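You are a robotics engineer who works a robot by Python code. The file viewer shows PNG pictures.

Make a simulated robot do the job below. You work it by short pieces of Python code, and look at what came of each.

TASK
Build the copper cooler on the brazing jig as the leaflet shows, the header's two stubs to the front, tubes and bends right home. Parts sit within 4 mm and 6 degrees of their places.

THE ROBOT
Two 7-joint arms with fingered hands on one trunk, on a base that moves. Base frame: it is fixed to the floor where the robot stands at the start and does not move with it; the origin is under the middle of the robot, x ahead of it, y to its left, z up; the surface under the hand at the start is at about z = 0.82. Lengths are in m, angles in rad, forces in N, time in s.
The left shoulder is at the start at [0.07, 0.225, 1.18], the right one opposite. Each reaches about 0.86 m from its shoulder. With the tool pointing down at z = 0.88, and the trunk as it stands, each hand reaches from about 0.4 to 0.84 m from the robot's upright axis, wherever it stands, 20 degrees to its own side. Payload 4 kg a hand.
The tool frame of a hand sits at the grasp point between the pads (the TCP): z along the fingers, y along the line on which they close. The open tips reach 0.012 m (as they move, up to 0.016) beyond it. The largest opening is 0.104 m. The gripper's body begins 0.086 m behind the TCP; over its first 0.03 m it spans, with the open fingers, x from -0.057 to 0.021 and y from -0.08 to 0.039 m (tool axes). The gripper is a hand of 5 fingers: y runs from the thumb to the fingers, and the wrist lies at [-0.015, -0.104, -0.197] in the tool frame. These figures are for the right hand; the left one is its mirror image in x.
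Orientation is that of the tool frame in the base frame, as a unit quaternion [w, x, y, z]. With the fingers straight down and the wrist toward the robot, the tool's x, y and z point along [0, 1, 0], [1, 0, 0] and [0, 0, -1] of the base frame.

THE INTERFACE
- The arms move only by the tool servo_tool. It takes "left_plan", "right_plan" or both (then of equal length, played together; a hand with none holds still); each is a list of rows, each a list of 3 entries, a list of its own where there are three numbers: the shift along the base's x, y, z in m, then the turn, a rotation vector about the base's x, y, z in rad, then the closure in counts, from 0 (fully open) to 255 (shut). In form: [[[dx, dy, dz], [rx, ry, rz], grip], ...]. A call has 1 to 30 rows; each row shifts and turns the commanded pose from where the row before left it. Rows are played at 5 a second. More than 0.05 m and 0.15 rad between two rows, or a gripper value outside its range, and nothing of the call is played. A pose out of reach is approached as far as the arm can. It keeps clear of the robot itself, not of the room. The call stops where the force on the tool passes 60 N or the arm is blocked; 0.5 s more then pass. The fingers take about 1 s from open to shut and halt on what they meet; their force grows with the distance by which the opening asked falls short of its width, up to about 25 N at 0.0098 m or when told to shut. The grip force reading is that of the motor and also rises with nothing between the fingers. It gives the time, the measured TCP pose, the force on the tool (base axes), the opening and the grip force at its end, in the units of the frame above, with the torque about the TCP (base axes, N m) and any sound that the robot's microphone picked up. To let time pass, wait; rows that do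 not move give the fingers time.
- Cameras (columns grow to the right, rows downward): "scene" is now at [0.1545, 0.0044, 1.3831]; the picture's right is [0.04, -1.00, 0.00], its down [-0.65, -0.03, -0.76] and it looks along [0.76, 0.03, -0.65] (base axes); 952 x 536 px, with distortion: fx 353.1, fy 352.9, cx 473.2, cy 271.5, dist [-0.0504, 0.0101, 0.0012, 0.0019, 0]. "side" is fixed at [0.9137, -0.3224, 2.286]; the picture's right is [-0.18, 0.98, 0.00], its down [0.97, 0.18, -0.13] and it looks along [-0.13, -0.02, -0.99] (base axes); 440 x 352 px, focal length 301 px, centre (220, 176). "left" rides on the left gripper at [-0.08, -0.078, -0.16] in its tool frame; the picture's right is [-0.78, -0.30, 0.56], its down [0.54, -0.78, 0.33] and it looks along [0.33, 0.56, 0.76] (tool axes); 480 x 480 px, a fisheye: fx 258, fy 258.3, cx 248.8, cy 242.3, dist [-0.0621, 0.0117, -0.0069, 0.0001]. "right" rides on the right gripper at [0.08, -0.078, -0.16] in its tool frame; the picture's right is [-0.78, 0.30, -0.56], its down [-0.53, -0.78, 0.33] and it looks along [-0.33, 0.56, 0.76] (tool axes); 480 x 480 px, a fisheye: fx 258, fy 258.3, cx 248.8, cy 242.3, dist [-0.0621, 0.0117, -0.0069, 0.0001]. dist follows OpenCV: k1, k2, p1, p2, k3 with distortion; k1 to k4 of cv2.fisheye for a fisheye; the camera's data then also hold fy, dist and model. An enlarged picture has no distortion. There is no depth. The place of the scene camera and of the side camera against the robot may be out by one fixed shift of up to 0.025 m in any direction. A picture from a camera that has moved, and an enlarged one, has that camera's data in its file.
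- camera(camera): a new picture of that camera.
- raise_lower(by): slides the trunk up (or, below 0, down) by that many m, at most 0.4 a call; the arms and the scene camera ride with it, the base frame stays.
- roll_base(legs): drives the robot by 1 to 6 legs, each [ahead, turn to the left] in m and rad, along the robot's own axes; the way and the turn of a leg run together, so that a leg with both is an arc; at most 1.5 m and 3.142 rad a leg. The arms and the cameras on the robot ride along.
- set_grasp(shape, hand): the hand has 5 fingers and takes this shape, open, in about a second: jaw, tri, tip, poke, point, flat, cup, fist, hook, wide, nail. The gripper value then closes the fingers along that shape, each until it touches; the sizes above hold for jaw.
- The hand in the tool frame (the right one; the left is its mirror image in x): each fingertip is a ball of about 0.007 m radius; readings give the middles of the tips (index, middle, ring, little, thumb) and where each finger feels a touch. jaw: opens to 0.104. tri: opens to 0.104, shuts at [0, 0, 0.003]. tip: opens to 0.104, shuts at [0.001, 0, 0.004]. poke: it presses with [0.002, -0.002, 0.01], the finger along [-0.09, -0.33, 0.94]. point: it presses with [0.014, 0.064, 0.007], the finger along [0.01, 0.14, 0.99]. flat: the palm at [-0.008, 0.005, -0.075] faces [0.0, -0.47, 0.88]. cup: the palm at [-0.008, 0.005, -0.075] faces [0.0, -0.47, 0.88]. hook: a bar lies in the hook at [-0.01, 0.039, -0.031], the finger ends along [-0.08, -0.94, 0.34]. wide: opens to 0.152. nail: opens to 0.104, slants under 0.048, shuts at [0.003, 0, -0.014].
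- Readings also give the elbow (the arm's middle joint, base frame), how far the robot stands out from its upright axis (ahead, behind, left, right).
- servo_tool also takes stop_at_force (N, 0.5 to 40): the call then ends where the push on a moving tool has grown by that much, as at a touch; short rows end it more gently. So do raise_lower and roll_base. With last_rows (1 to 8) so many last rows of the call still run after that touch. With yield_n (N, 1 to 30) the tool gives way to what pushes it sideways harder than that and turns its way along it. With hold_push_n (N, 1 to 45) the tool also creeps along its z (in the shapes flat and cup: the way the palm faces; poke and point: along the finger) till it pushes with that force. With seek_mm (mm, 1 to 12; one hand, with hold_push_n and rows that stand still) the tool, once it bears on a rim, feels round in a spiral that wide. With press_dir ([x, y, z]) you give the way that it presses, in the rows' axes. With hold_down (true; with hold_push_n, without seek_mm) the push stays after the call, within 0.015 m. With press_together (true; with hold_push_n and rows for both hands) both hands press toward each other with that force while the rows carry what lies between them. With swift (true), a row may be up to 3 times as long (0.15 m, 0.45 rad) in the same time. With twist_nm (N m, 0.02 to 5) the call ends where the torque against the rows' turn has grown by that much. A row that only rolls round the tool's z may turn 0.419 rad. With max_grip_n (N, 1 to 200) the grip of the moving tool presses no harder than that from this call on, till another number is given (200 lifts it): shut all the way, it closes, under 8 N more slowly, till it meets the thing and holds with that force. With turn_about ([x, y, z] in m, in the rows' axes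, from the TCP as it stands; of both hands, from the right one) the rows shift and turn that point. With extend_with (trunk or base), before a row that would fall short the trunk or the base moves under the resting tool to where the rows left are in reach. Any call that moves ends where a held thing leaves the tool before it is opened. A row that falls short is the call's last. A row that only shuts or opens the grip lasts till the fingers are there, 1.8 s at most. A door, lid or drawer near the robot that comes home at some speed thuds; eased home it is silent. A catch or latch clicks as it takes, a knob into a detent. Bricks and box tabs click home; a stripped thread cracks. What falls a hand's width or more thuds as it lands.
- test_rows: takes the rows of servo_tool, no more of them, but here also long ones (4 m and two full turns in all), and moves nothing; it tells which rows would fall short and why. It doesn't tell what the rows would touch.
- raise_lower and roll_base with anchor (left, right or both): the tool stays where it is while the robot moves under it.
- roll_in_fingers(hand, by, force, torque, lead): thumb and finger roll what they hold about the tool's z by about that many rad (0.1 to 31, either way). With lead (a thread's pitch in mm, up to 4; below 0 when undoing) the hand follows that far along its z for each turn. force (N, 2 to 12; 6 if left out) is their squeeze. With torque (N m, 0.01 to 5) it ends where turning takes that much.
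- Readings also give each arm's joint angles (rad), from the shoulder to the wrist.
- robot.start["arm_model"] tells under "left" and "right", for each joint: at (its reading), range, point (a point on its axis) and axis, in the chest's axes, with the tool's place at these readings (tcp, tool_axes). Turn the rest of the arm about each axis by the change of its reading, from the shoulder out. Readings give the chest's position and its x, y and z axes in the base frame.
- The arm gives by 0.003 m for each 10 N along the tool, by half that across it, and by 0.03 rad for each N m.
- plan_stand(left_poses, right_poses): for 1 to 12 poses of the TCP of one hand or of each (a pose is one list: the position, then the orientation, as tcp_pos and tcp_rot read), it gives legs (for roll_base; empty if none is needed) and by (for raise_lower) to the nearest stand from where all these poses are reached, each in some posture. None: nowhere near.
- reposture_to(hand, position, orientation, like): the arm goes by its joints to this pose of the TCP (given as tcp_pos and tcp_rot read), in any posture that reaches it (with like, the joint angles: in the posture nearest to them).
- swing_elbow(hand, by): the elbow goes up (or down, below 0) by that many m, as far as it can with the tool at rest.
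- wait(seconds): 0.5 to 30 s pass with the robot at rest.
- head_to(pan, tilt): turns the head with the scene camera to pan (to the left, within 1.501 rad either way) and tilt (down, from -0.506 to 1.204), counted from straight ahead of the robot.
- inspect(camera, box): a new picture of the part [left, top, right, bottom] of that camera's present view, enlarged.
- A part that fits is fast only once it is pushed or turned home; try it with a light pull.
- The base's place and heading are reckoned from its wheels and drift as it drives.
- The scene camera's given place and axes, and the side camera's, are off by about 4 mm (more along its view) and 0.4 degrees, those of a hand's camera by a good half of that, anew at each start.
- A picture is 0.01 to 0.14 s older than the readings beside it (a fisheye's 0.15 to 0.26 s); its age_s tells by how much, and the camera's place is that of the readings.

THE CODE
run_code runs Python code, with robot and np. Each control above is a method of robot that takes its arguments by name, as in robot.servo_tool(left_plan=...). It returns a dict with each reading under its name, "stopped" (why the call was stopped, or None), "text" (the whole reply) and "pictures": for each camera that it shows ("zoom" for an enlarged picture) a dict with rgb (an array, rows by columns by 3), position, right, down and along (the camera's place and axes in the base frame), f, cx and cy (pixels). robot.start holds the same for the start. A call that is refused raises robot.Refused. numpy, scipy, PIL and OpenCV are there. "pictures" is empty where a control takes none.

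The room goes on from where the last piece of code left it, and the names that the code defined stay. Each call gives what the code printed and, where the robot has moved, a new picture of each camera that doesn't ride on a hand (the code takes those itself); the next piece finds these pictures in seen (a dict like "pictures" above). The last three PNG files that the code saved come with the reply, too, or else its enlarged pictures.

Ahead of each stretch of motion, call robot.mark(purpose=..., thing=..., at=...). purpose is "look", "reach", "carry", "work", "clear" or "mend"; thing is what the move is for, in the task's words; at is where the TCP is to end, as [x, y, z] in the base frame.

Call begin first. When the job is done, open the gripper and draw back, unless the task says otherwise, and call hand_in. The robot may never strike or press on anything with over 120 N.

Request:
begin()

```text
The code runs in /workdir/runs/start0.
clock: 0.0
left_tcp_pos: [0.4663, 0.2804, 1.1314]
left_tcp_rot: [-0.001, 0.706, 0.708, 0.0]
left_contact_force: [-1.0, -0.3, 0.3]
left_wrist_torque: [0.0, -0.01, -0.02]
left_opening: 0.1038
left_finger_force: 0.0
left_shape: jaw
left_fingertips: [[-0.0054, 0.0587, 0.0037], [0.0107, 0.0589, 0.0038], [0.0277, 0.0601, -0.0007], [0.0428, 0.0564, -0.0192], [-0.0002, -0.0589, 0.002]]
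left_joint angles: [1.086, 0.911, -0.377, 2.169, 1.134, -2.009, 0.773]
left_elbow: [0.2619, 0.4801, 1.1002]
right_tcp_pos: [0.5686, -0.0928, 1.1829]
right_tcp_rot: [0.0, 0.707, 0.707, 0.0]
right_contact_force: [0.0, -0.9, 0.7]
right_wrist_torque: [0.02, 0.0, 0.02]
right_opening: 0.1038
right_finger_force: 0.1
right_shape: jaw
right_fingertips: [[0.0066, 0.0581, 0.003], [-0.0113, 0.0589, 0.004], [-0.028, 0.0593, -0.0001], [-0.0425, 0.0568, -0.0188], [-0.0001, -0.0588, 0.0018]]
right_joint angles: [1.717, 0.483, -1.133, 1.679, -1.997, 1.789, -2.091]
right_elbow: [0.365, -0.3606, 1.2323]
trunk travel left (down, up): [-0.675, 0.265]
robot x, y, heading: [0.0009, -0.002, -0.0]
stands out: [0.645, 0.27, 0.562, 0.438]
chest position: [-0.0004, -0.0005, 1.1798]
chest axes: [[1.0, 0.0, -0.0002], [0.0, 1.0, -0.0001], [0.0002, 0.0001, 1.0]]
head pan, tilt: [0.042, 0.71]
at 0 s; pictures: scene, side
```

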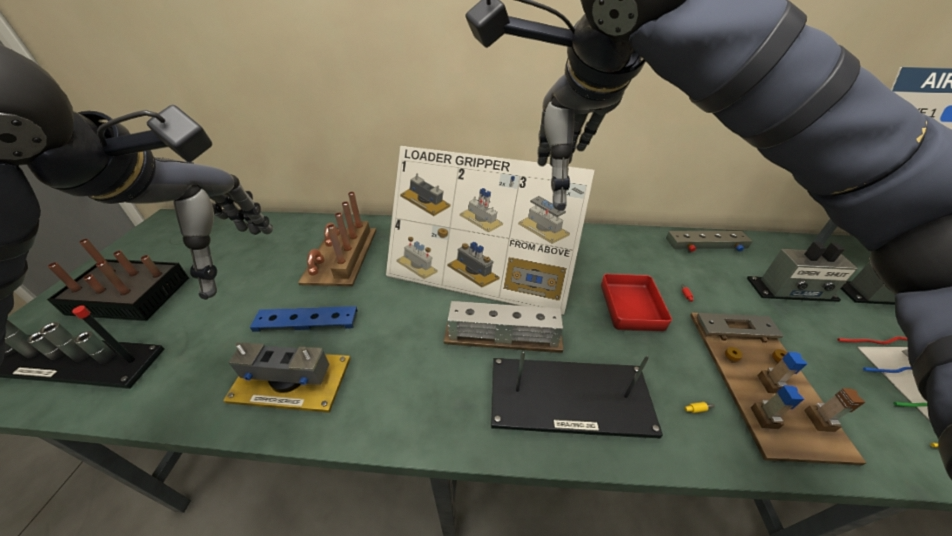

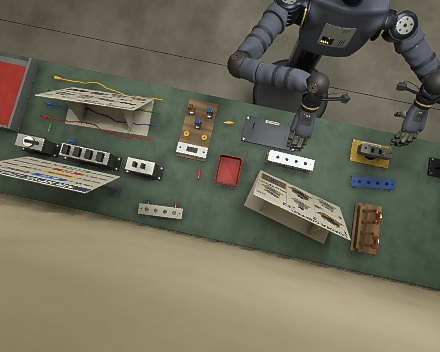

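```python
import cv2, os
from PIL import Image
print(robot.start.keys())
print(robot.start['pictures'].keys())
r=robot.camera(camera='scene')
print(r['text'])
print({k:v for k,v in r['pictures']['scene'].items() if k!='rgb'})
r1=robot.inspect(camera='scene',box=[0,170,400,420])
r2=robot.inspect(camera='scene',box=[400,270,720,460])
r3=robot.inspect(camera='side',box=[0,40,220,240])
```

```text
dict_keys(['stopped', 'text', 'clock', 'left_tcp_pos', 'left_tcp_rot', 'left_contact_force', 'left_wrist_torque', 'left_opening', 'left_finger_force', 'left_shape', 'left_fingertips', 'left_joint angles', 'left_elbow', 'right_tcp_pos', 'right_tcp_rot', 'right_contact_force', 'right_wrist_torque', 'right_opening', 'right_finger_force', 'right_shape', 'right_fingertips', 'right_joint angles', 'right_elbow', 'trunk travel left (down, up)', 'robot x, y, heading', 'stands out', 'chest position', 'chest axes', 'head pan, tilt', 'pictures', 'arm_model'])
dict_keys(['scene', 'right', 'left', 'side'])
taken
{'position': array([0.1545, 0.0044, 1.3831]), 'right': array([ 4.130e-02, -9.991e-01,  1.000e-04]), 'down': array([-0.6518, -0.027 , -0.7579]), 'along': array([ 0.7572,  0.0312, -0.6524]), 'f': 353.1, 'cx': 473.2, 'cy': 271.5, 'fy': 352.9, 'dist': array([-0.0504,  0.0101,  0.0012,  0.0019,  0.    ]), 'model': 'radial', 'age_s': 0.038}
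at 0 s; pictures: 003_zoom.png, 004_zoom.png, 005_zoom.png
```

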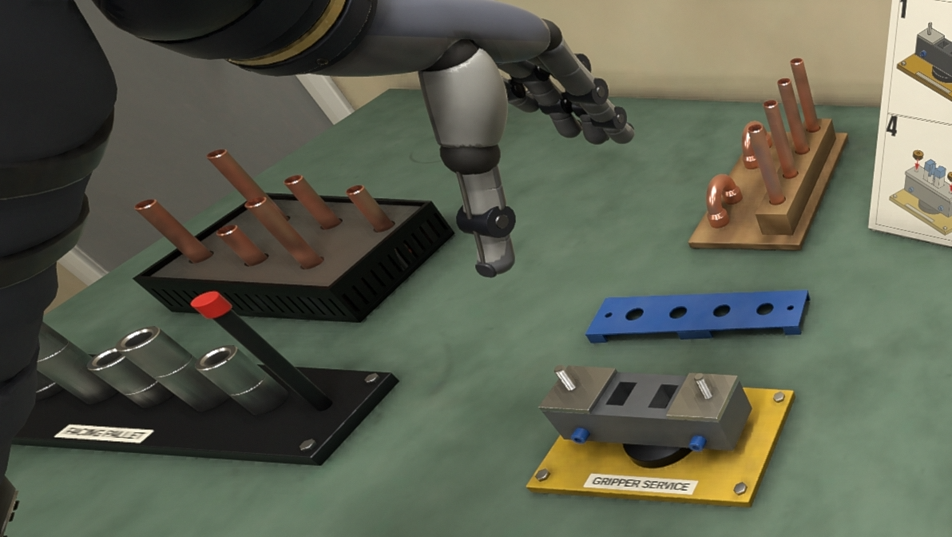

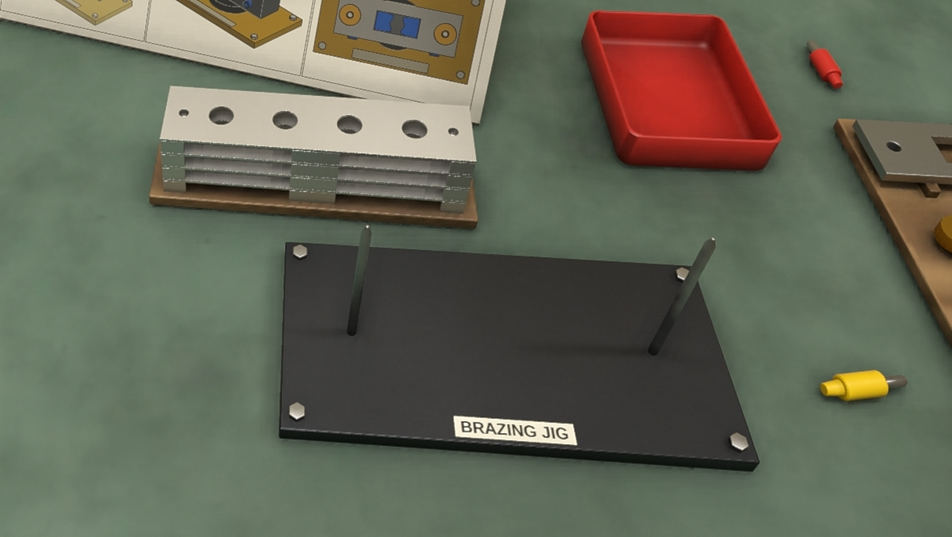

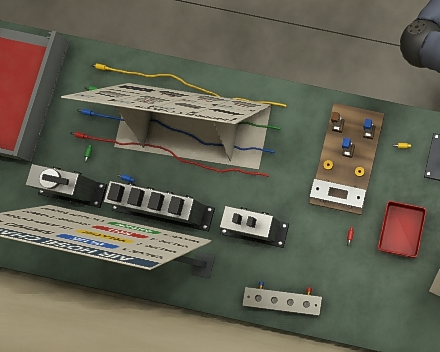

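```python
r1=robot.inspect(camera='scene',box=[370,130,610,320])
r2=robot.inspect(camera='scene',box=[640,190,952,400])
a=robot.start['pictures']
Image.fromarray(np.hstack([a['left']['rgb'],a['right']['rgb']])).save('hands.png')
print(robot.start['arm_model'])
```

```text
{'left': {'at': [1.08612, 0.91036, -0.37664, 2.16944, 1.13446, -2.00852, 0.77231], 'range': [[-1.15192, 2.96706], [-0.40143, 2.56563], [-2.56563, 2.56563], [0.03491, 2.51327], [-2.86234, 2.86234], [-2.00713, 2.00713], [-3.00197, 3.00197]], 'point': [[0.0698, 0.1549, 0.0001], [0.0698, 0.2249, 0.0001], [0.1235, 0.3031, -0.0282], [0.2627, 0.481, -0.0804], [0.3057, 0.4288, -0.0051], [0.3614, 0.2957, 0.1486], [0.3944, 0.2957, 0.1046]], 'axis': [[0.0, -1.0, -0.0001], [0.4658, -0.0001, 0.8849], [-0.5429, -0.7897, 0.2857], [0.4785, -0.5705, -0.6675], [-0.2641, 0.6315, -0.729], [-0.5568, -0.717, -0.4194], [-0.6013, -0.0004, 0.799]], 'slides': [False, False, False, False, False, False, False], 'tcp': [0.4657, 0.2808, -0.0487], 'tool_axes': [[-0.0011, 1.0, -0.0003], [1.0, 0.0011, -0.0007], [-0.0007, -0.0003, -1.0]]}, 'right': {'at': [1.7174, 0.48311, -1.13202, 1.67848, -1.99613, 1.78861, -2.09143], 'range': [[-1.15192, 2.96706], [-0.40143, 2.56563], [-2.56563, 2.56563], [0.03491, 2.51327], [-2.86234, 2.86234], [-2.00713, 2.00713], [-3.00197, 3.00197]], 'point': [[0.0698, -0.1551, 0.0001], [0.0698, -0.2251, 0.0001], [0.1565, -0.2711, 0.0129], [0.3659, -0.3624, 0.0524], [0.4097, -0.2859, 0.1022], [0.464, -0.1074, 0.2003], [0.4971, -0.1074, 0.1563]], 'axis': [[0.0, -1.0, -0.0001], [0.1463, 0.0001, -0.9892], [0.876, -0.4646, 0.1295], [-0.3277, -0.3763, 0.8666], [0.2576, 0.8469, 0.4651], [-0.6928, 0.4975, -0.5221], [0.6019, 0.0002, -0.7985]], 'slides': [False, False, False, False, False, False, False], 'tcp': [0.5684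, -0.0923, 0.003], 'tool_axes': [[-0.0001, 1.0, 0.0002], [1.0, 0.0001, 0.0002], [0.0002, 0.0002, -1.0]]}}
at 0 s; pictures: hands.png
```

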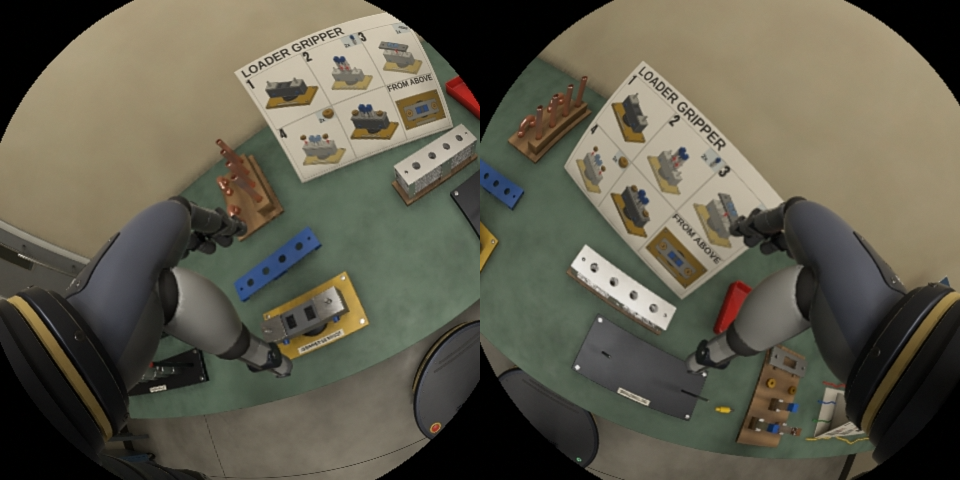

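```python
robot.mark(purpose='look',thing='leaflet',at=[0.5686,-0.0928,1.1829])
r=robot.head_to(pan=-0.95,tilt=0.62)
print(r['text'])
```

```text
clock: 1.7
left_tcp_pos: [0.4663, 0.2804, 1.1314]
left_tcp_rot: [-0.001, 0.706, 0.708, 0.0]
left_contact_force: [0.0, -1.0, 0.5]
left_wrist_torque: [-0.02, -0.01, 0.03]
left_opening: 0.1038
left_finger_force: 0.0
left_shape: jaw
left_fingertips: [[-0.0054, 0.0587, 0.0037], [0.0107, 0.0589, 0.0038], [0.0277, 0.0601, -0.0007], [0.0428, 0.0564, -0.0192], [-0.0002, -0.0589, 0.002]]
left_joint angles: [1.086, 0.911, -0.377, 2.169, 1.134, -2.009, 0.773]
left_elbow: [0.2619, 0.4801, 1.1002]
right_tcp_pos: [0.5686, -0.0928, 1.1829]
right_tcp_rot: [0.0, 0.707, 0.707, 0.0]
right_contact_force: [0.2, 0.2, -0.8]
right_wrist_torque: [-0.02, 0.02, 0.02]
right_opening: 0.1038
right_finger_force: 0.1
right_shape: jaw
right_fingertips: [[0.0066, 0.0581, 0.003], [-0.0113, 0.0589, 0.004], [-0.028, 0.0593, -0.0001], [-0.0425, 0.0568, -0.0188], [-0.0001, -0.0588, 0.0018]]
right_joint angles: [1.717, 0.483, -1.133, 1.679, -1.997, 1.789, -2.091]
right_elbow: [0.365, -0.3606, 1.2323]
trunk travel left (down, up): [-0.675, 0.265]
robot x, y, heading: [0.0009, -0.002, -0.0]
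stands out: [0.645, 0.27, 0.562, 0.438]
chest position: [-0.0004, -0.0005, 1.1798]
chest axes: [[1.0, 0.0, -0.0002], [0.0, 1.0, -0.0001], [0.0002, 0.0001, 1.0]]
head pan, tilt: [-0.948, 0.62]
at 2 s; pictures: scene, side
```

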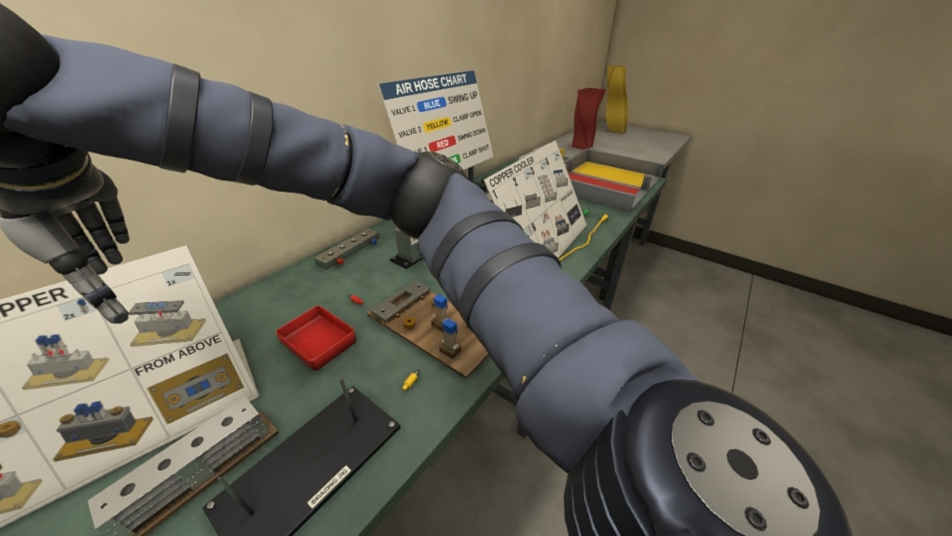

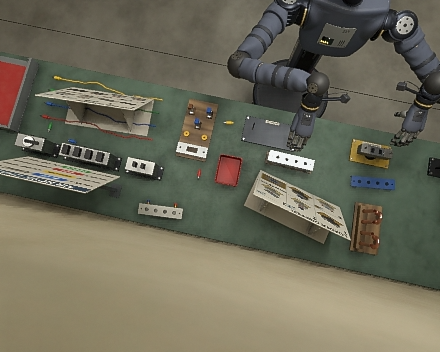

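```python
r1=robot.inspect(camera='scene',box=[465,130,625,270])
r2=robot.inspect(camera='scene',box=[290,205,410,285])
r3=robot.inspect(camera='side',box=[25,70,175,150])
```

```text
at 2 s; pictures: 010_zoom.png, 011_zoom.png, 012_zoom.png
```

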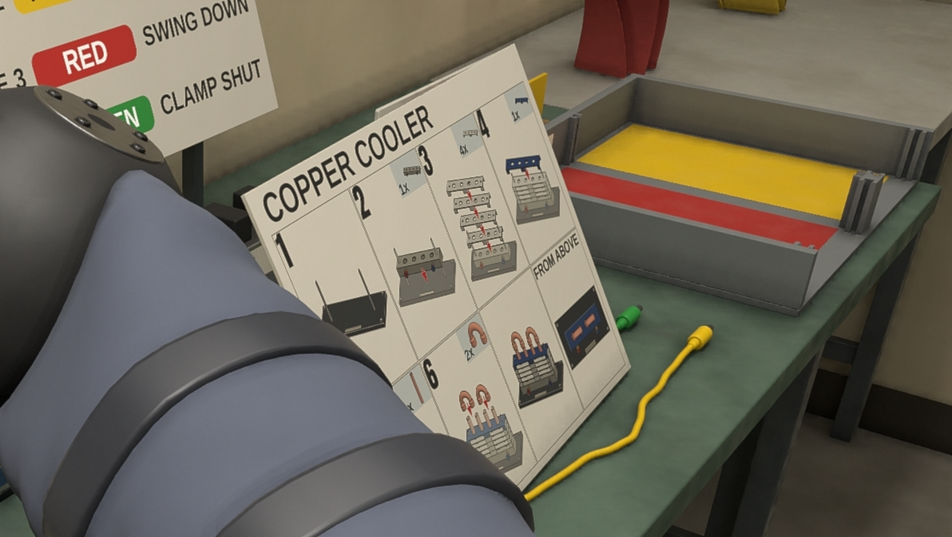

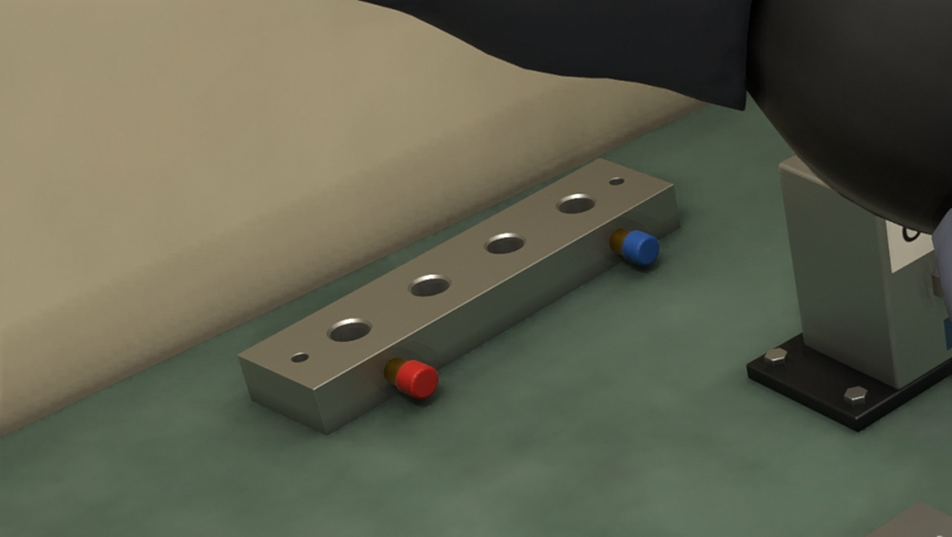

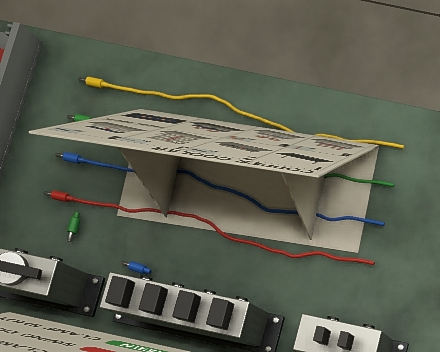

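```python
z1=robot.inspect(camera='scene',box=[495,135,595,205])
z2=robot.inspect(camera='scene',box=[505,185,605,265])
z=r1['pictures']['zoom']
print({k:v for k,v in z.items() if k!='rgb'}, z['rgb'].shape)
src=np.float32([[243,193],[514,44],[631,369],[400,640]])
Image.fromarray(z1['pictures']['zoom']['rgb']).save('a.png')
Image.fromarray(z2['pictures']['zoom']['rgb']).save('b.png')
```

```text
{'position': array([ 0.1139, -0.0885,  1.3928]), 'right': array([-8.121e-01, -5.835e-01,  2.000e-04]), 'down': array([-0.3389,  0.4714, -0.8142]), 'along': array([ 0.475 , -0.6613, -0.5806]), 'f': 1329.7, 'cx': 201.6, 'cy': 542.2, 'age_s': 0.023} (537, 952, 3)
at 2 s; pictures: a.png, b.png
```

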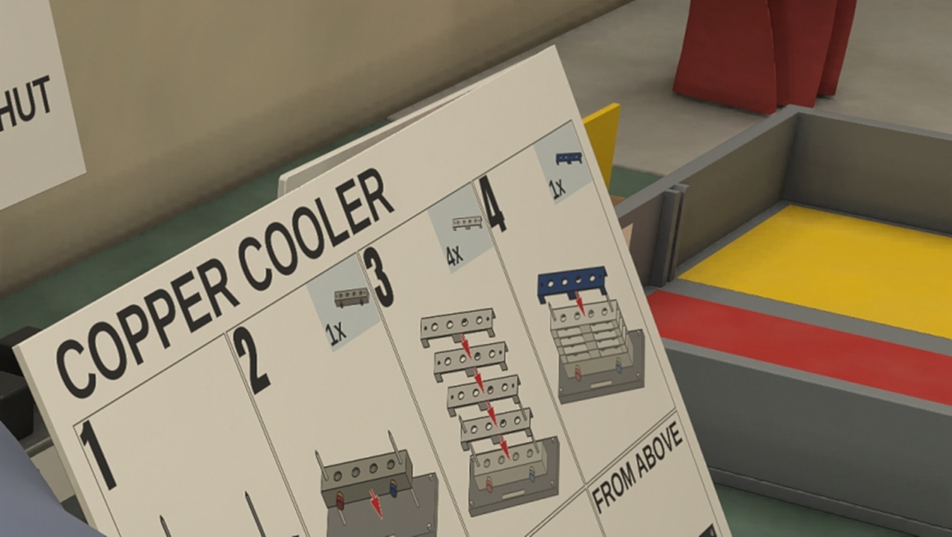

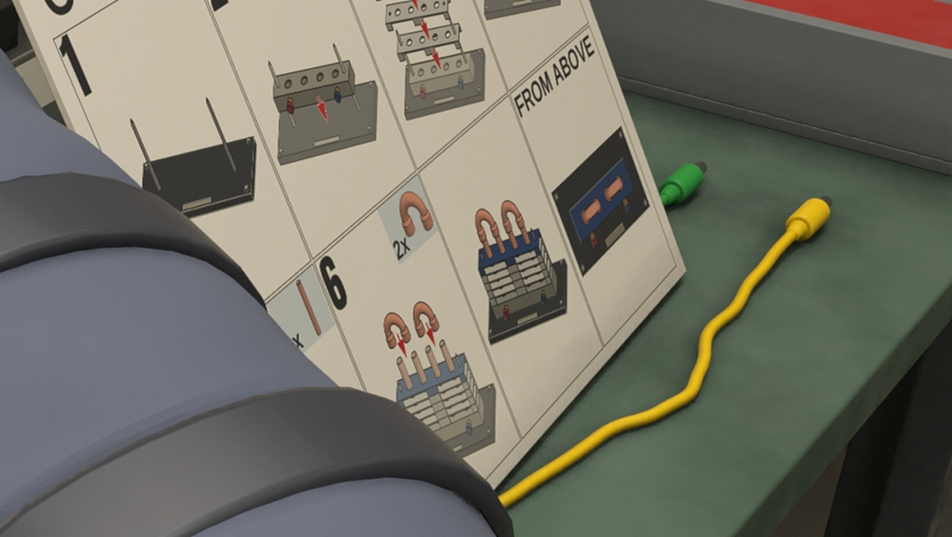

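```python
import json, glob
print(sorted(os.listdir('.')))
P={}
def zoom(cam,box,name,save=True):
    r=robot.inspect(camera=cam,box=box)
    p=r['pictures']['zoom']; P[name]=p
    if save: Image.fromarray(p['rgb']).save(name+'.png')
    return p
def ray(p,u,v):
    if p.get('model')=='radial':
        K=np.array([[p['f'],0,p['cx']],[0,p['fy'],p['cy']],[0,0,1]])
        x,y=cv2.undistortPoints(np.array([[[u,v]]],float),K,np.array(p['dist']))[0,0]
    elif p.get('model')=='fisheye':
        K=np.array([[p['f'],0,p['cx']],[0,p['fy'],p['cy']],[0,0,1]])
        x,y=cv2.fisheye.undistortPoints(np.array([[[u,v]]],float),K,np.array(p['dist']))[0,0]
    else:
        x=(u-p['cx'])/p['f']; y=(v-p['cy'])/p['f']
    d=x*np.array(p['right'])+y*np.array(p['down'])+np.array(p['along'])
    return np.array(p['position']),d/np.linalg.norm(d)
def onz(p,u,v,z):
    o,d=ray(p,u,v); return o+d*(z-o[2])/d[2]
def proj(p,X):
    X=np.atleast_2d(np.array(X,float))-np.array(p['position'])
    c=np.stack([X@p['right'],X@p['down'],X@p['along']],1)
    if p.get('model')=='radial':
        K=np.array([[p['f'],0,p['cx']],[0,p['fy'],p['cy']],[0,0,1]])
        return cv2.projectPoints(c,np.zeros(3),np.zeros(3),K,np.array(p['dist']))[0][:,0]
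    if p.get('model')=='fisheye':
        K=np.array([[p['f'],0,p['cx']],[0,p['fy'],p['cy']],[0,0,1]])
        return cv2.fisheye.projectPoints(c[None],np.zeros(3),np.zeros(3),K,np.array(p['dist']))[0][0]
    return np.stack([c[:,0]/c[:,2]*p['f']+p['cx'],c[:,1]/c[:,2]*p['f']+p['cy']],1)
def tri(obs):
    A=np.zeros((3,3));b=np.zeros(3);R=[]
    for p,u,v in obs:
        o,d=ray(p,u,v);M=np.eye(3)-np.outer(d,d);A+=M;b+=M@o;R.append((o,M))
    X=np.linalg.solve(A,b)
    return X,[round(float(np.linalg.norm(M@(X-o))),4) for o,M in R]
np.set_printoptions(precision=4,suppress=True)
p=zoom('right',[75,235,245,425],'R0_jig'); print({k:v for k,v in p.items() if k!='rgb'},p['rgb'].shape)
p=zoom('left',[380,110,480,230],'L0_fins'); print({k:v for k,v in p.items() if k!='rgb'},p['rgb'].shape)
p=zoom('left',[190,125,350,310],'L0_rack'); print({k:v for k,v in p.items() if k!='rgb'},p['rgb'].shape)
print({k:v for k,v in robot.start['pictures']['left'].items() if k!='rgb'})
```

```text
['.link', '.mark', '.new', '.shown', 'a.png', 'b.png', 'hands.png', 'now.json', 'pics', 'printed.txt']
{'position': array([ 0.4913, -0.011 ,  1.3416]), 'right': array([ 0.2966, -0.7757,  0.5571]), 'down': array([-0.7764, -0.5354, -0.3323]), 'along': array([ 0.5561, -0.334 , -0.7611]), 'f': 376.9, 'cx': 464.9, 'cy': 13.0, 'age_s': 0.229} (480, 480, 3)
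{'position': array([0.3881, 0.1996, 1.2912]), 'right': array([-0.2969, -0.7762, -0.5561]), 'down': array([-0.7763,  0.5353, -0.3328]), 'along': array([ 0.556 ,  0.3329, -0.7616]), 'f': 403.8, 'cx': -230.0, 'cy': 453.3, 'age_s': 0.247} (480, 480, 3)
{'position': array([0.3881, 0.1996, 1.2912]), 'right': array([-0.2969, -0.7762, -0.5561]), 'down': array([-0.7763,  0.5353, -0.3328]), 'along': array([ 0.556 ,  0.3329, -0.7616]), 'f': 584.6, 'cx': 179.7, 'cy': 311.3, 'age_s': 0.247} (480, 480, 3)
{'position': array([0.3881, 0.1996, 1.2912]), 'right': array([-0.2969, -0.7762, -0.5561]), 'down': array([-0.7763,  0.5354, -0.3328]), 'along': array([ 0.556 ,  0.3329, -0.7616]), 'f': 258.0, 'cx': 248.8, 'cy': 242.3, 'fy': 258.3, 'dist': array([-0.0621,  0.0117, -0.0069,  0.0001]), 'model': 'fisheye', 'age_s': 0.261}
at 2 s; pictures: R0_jig.png, L0_fins.png, L0_rack.png
```

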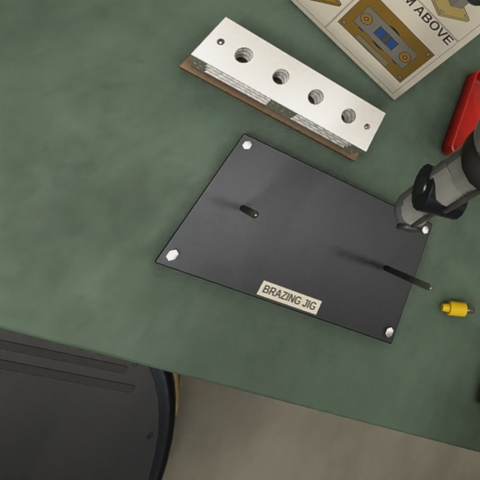

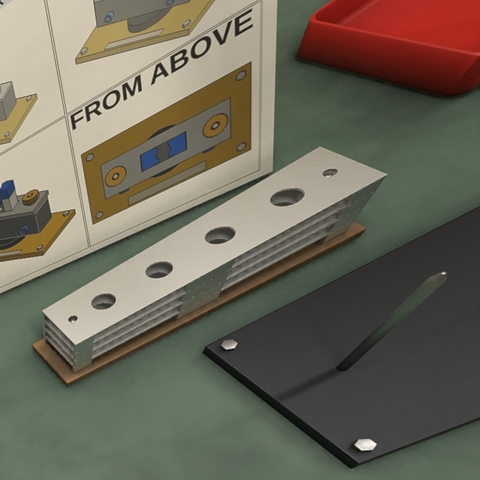

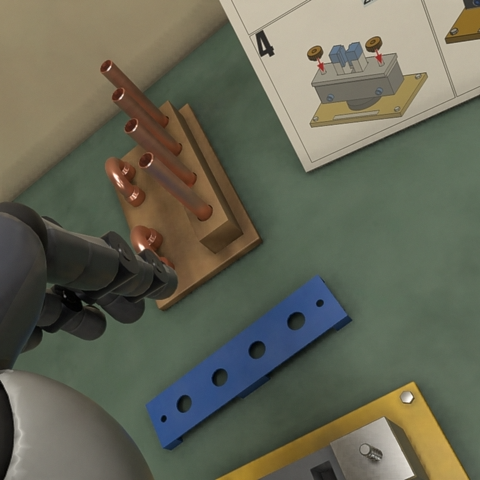

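```python
print(sorted(os.listdir('pics')))
def load(fn):
    im=Image.open(fn); print(im.info); 
load('pics/004_zoom.png')
p=zoom('scene',[70,370,420,536],'S1_jig')
p=zoom('right',[80,238,205,340],'R0_fins')
p=zoom('side',[130,185,195,237],'D_head')
P['S1_head']=r2['pictures']['zoom']
```

```text
['000_left.json', '000_left.png', '000_right.json', '000_right.png', '000_scene.json', '000_scene.png', '000_side.json', '000_side.png', '001_scene.json', '001_scene.png', '001_side.json', '001_side.png', '002_scene.json', '002_scene.png', '003_zoom.json', '003_zoom.png', '004_zoom.json', '004_zoom.png', '005_zoom.json', '005_zoom.png', '006_zoom.json', '006_zoom.png', '007_zoom.json', '007_zoom.png', '009_scene.json', '009_scene.png', '009_side.json', '009_side.png', '010_zoom.json', '010_zoom.png', '011_zoom.json', '011_zoom.png', '012_zoom.json', '012_zoom.png', '013_zoom.json', '013_zoom.png', '014_zoom.json', '014_zoom.png', '015_zoom.json', '015_zoom.png', '016_zoom.json', '016_zoom.png', '017_zoom.json', '017_zoom.png']
{}
at 2 s; pictures: S1_jig.png, R0_fins.png, D_head.png
```

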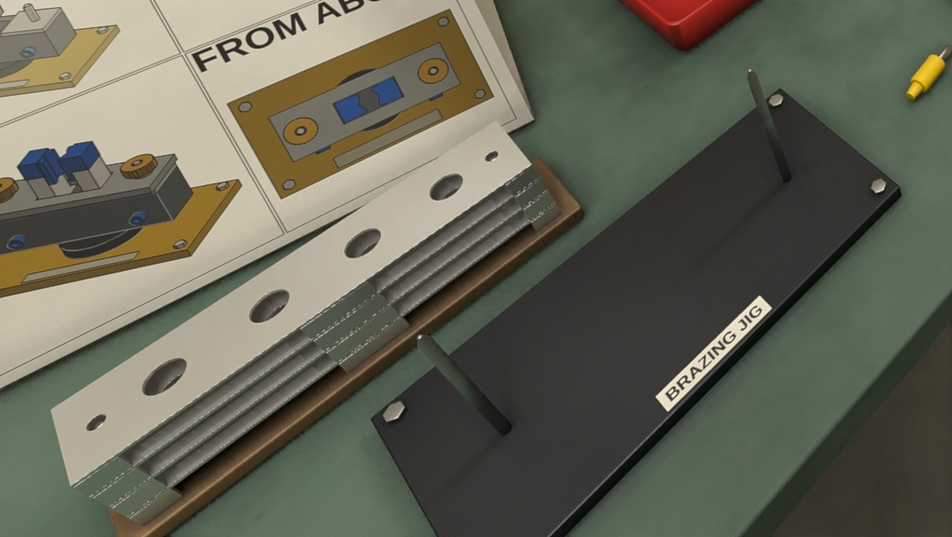

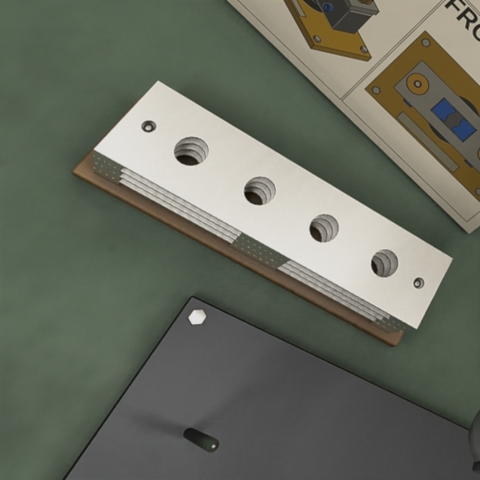

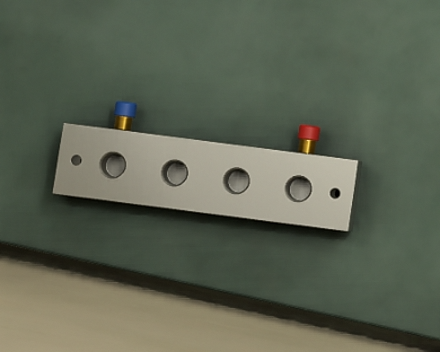

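```python
def load(n):
    d=json.load(open('pics/%s.json'%n)); 
    p={k:(np.array(v) if isinstance(v,list) else v) for k,v in d.items()}
    p['rgb']=np.array(Image.open('pics/%s.png'%n).convert('RGB')); return p
print(open('pics/004_zoom.json').read())
P['S0_left']=load('003_zoom');P['S0_jig']=load('004_zoom');P['S1_head']=load('011_zoom');P['S0_right']=load('007_zoom')
def T(name,*obs):
    X,e=tri([(P[n],u,v) for n,u,v in obs]); print(name,X,e); return X
print('hand cams only')
T('fin pinL',('R0_fins',148.5,126.5),('L0_fins',72.5,318.5))
T('fin pinR',('R0_fins',418.5,283),('L0_fins',330,173))
T('fin h1',('R0_fins',191,151),('L0_fins',103.5,301.5))
T('fin h4',('R0_fins',384.5,263),('L0_fins',287.5,197))
T('fin BL',('R0_fins',158.5,81),('L0_fins',42.5,311))
T('fin FL',('R0_fins',93,149),('L0_fins',75,344))
T('fin BR',('R0_fins',453,259),('L0_fins',321,147))
T('fin FR',('R0_fins',416,329),('L0_fins',388,175))
T('pinL tip',('R0_fins',213,446),('L0_fins',444,273))
T('bolt BL',('R0_fins',197.5,317),('L0_fins',229,344))
T('bolt FL',('R0_jig',172,255),('L0_fins',365.5,444))
print('scene')
T('fin pinL',('S0_jig',184,112.5),('S1_jig',96,422.5))
T('fin pinR',('S0_jig',453.5,131.5),('S1_jig',492,156.5))
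T('pinL tip',('S0_jig',367.5,226),('S1_jig',421,337))
T('pinR tip',('S0_jig',713,238),('S1_jig',751,70))
T('pinL base',('S0_jig',352,332),('S1_jig',505,429))
T('pinR base',('S0_jig',654,351),('S1_jig',786,179))
T('bolt BL',('S0_jig',300,251),('S1_jig',394,411))
T('bolt FR',('S0_jig',739,440),('S1_jig',879,186))
Image.fromarray(P['S0_right']['rgb']).save('a.png')
```

```text
{"position": [0.1545, 0.0044, 1.3831], "right": [0.0413, -0.9991, 0.0001], "down": [-0.6518, -0.027, -0.7579], "along": [0.7572, 0.0312, -0.6524], "f": 967.4, "cx": 230.1, "cy": 4.7, "age_s": 0.038}
hand cams only
fin pinL [0.6109 0.0392 0.8905] [0.0002, 0.0002]
fin pinR [ 0.5999 -0.1433  0.8902] [0.0015, 0.0015]
fin h1 [0.6092 0.0135 0.8903] [0.0006, 0.0006]
fin h4 [ 0.6013 -0.1174  0.8908] [0.0015, 0.0015]
fin BL [0.6364 0.0502 0.8895] [0.0004, 0.0004]
fin FL [0.587  0.0536 0.8908] [0.0002, 0.0002]
fin BR [ 0.6237 -0.1581  0.8901] [0.0016, 0.0016]
fin FR [ 0.5743 -0.1547  0.89  ] [0.0017, 0.0017]
pinL tip [ 0.482  -0.0726  0.9412] [0.0016, 0.0016]
bolt BL [ 0.5382 -0.0422  0.8367] [0.0007, 0.0007]
bolt FL [ 0.4283 -0.0383  0.8359] [0.001, 0.001]
scene
fin pinL [0.6287 0.0568 0.8722] [0.0007, 0.0007]
fin pinR [ 0.6193 -0.1341  0.8709] [0.0005, 0.0005]
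pinL tip [ 0.4975 -0.0609  0.9225] [0.0004, 0.0004]
pinR tip [ 0.4931 -0.2541  0.928 ] [0.0003, 0.0003]
pinL base [ 0.4916 -0.0603  0.8195] [0.0009, 0.0009]
pinR base [ 0.4838 -0.2484  0.8226] [0.0004, 0.0004]
bolt BL [ 0.5534 -0.0279  0.8169] [0.0008, 0.0008]
bolt FR [ 0.4315 -0.2844  0.8168] [0.0001, 0.0001]
at 2 s; pictures: a.png
```

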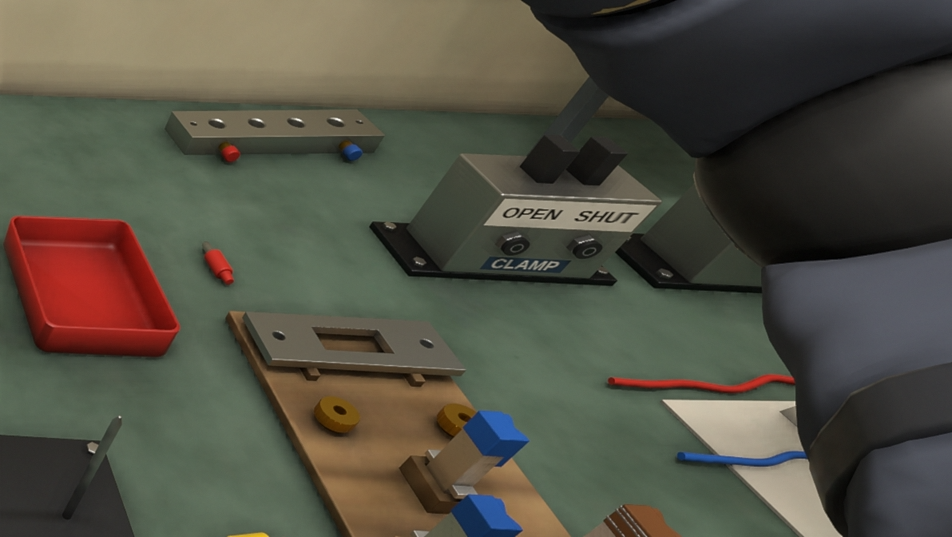

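```python
def up(name,s=2):
    Image.fromarray(P[name]['rgb']).resize((P[name]['rgb'].shape[1]*s,P[name]['rgb'].shape[0]*s),Image.BICUBIC).save(name+'.png')
zoom('side',[335,165,410,260],'D_rack',False);up('D_rack')
zoom('side',[235,108,325,180],'D_jig',False);up('D_jig')
zoom('right',[0,65,125,215],'R0_rack',False);up('R0_rack')
```

```text
at 2 s; pictures: D_rack.png, D_jig.png, R0_rack.png
```

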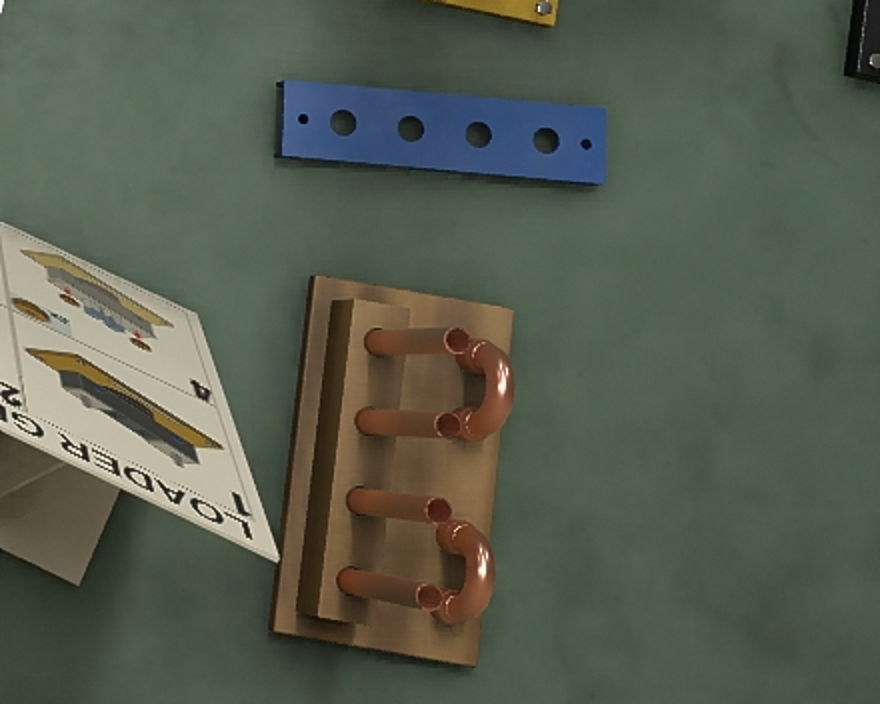

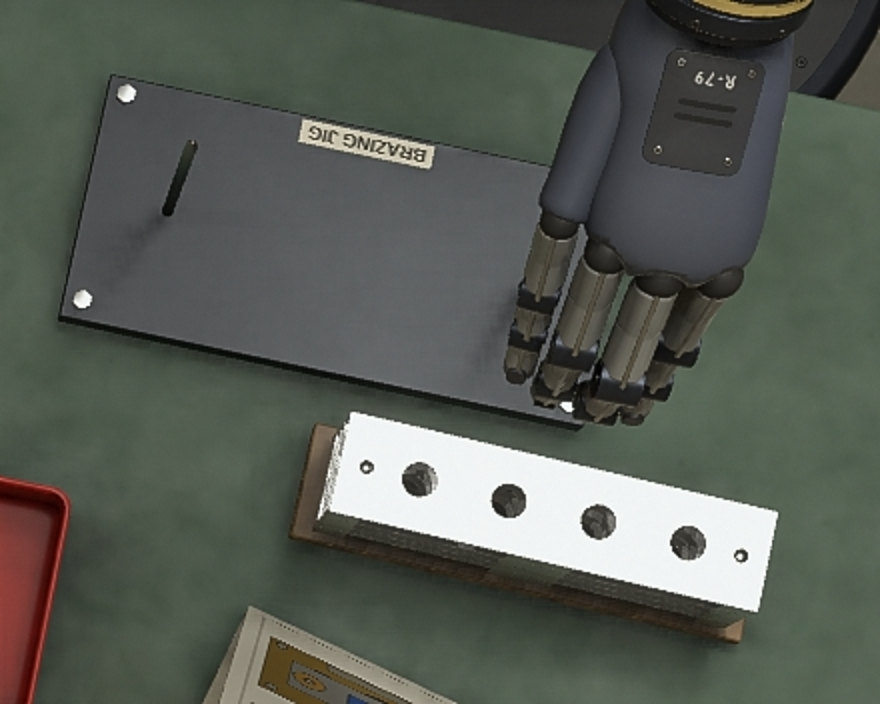

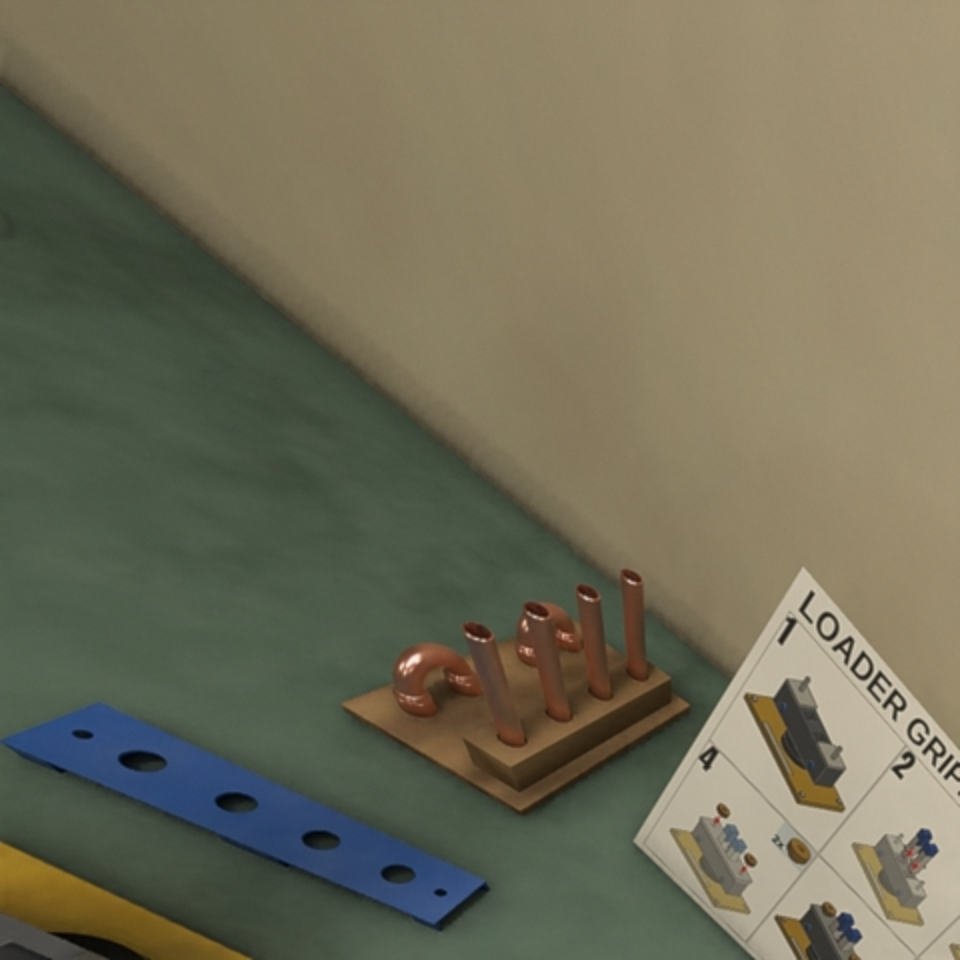

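```python
zoom('left',[200,130,300,245],'L0_rack2',False);up('L0_rack2')
zoom('left',[228,215,328,310],'L0_blue',False);up('L0_blue')
zoom('right',[88,310,240,425],'R0_jig2',False);up('R0_jig2')
```

```text
at 2 s; pictures: L0_rack2.png, L0_blue.png, R0_jig2.png
```

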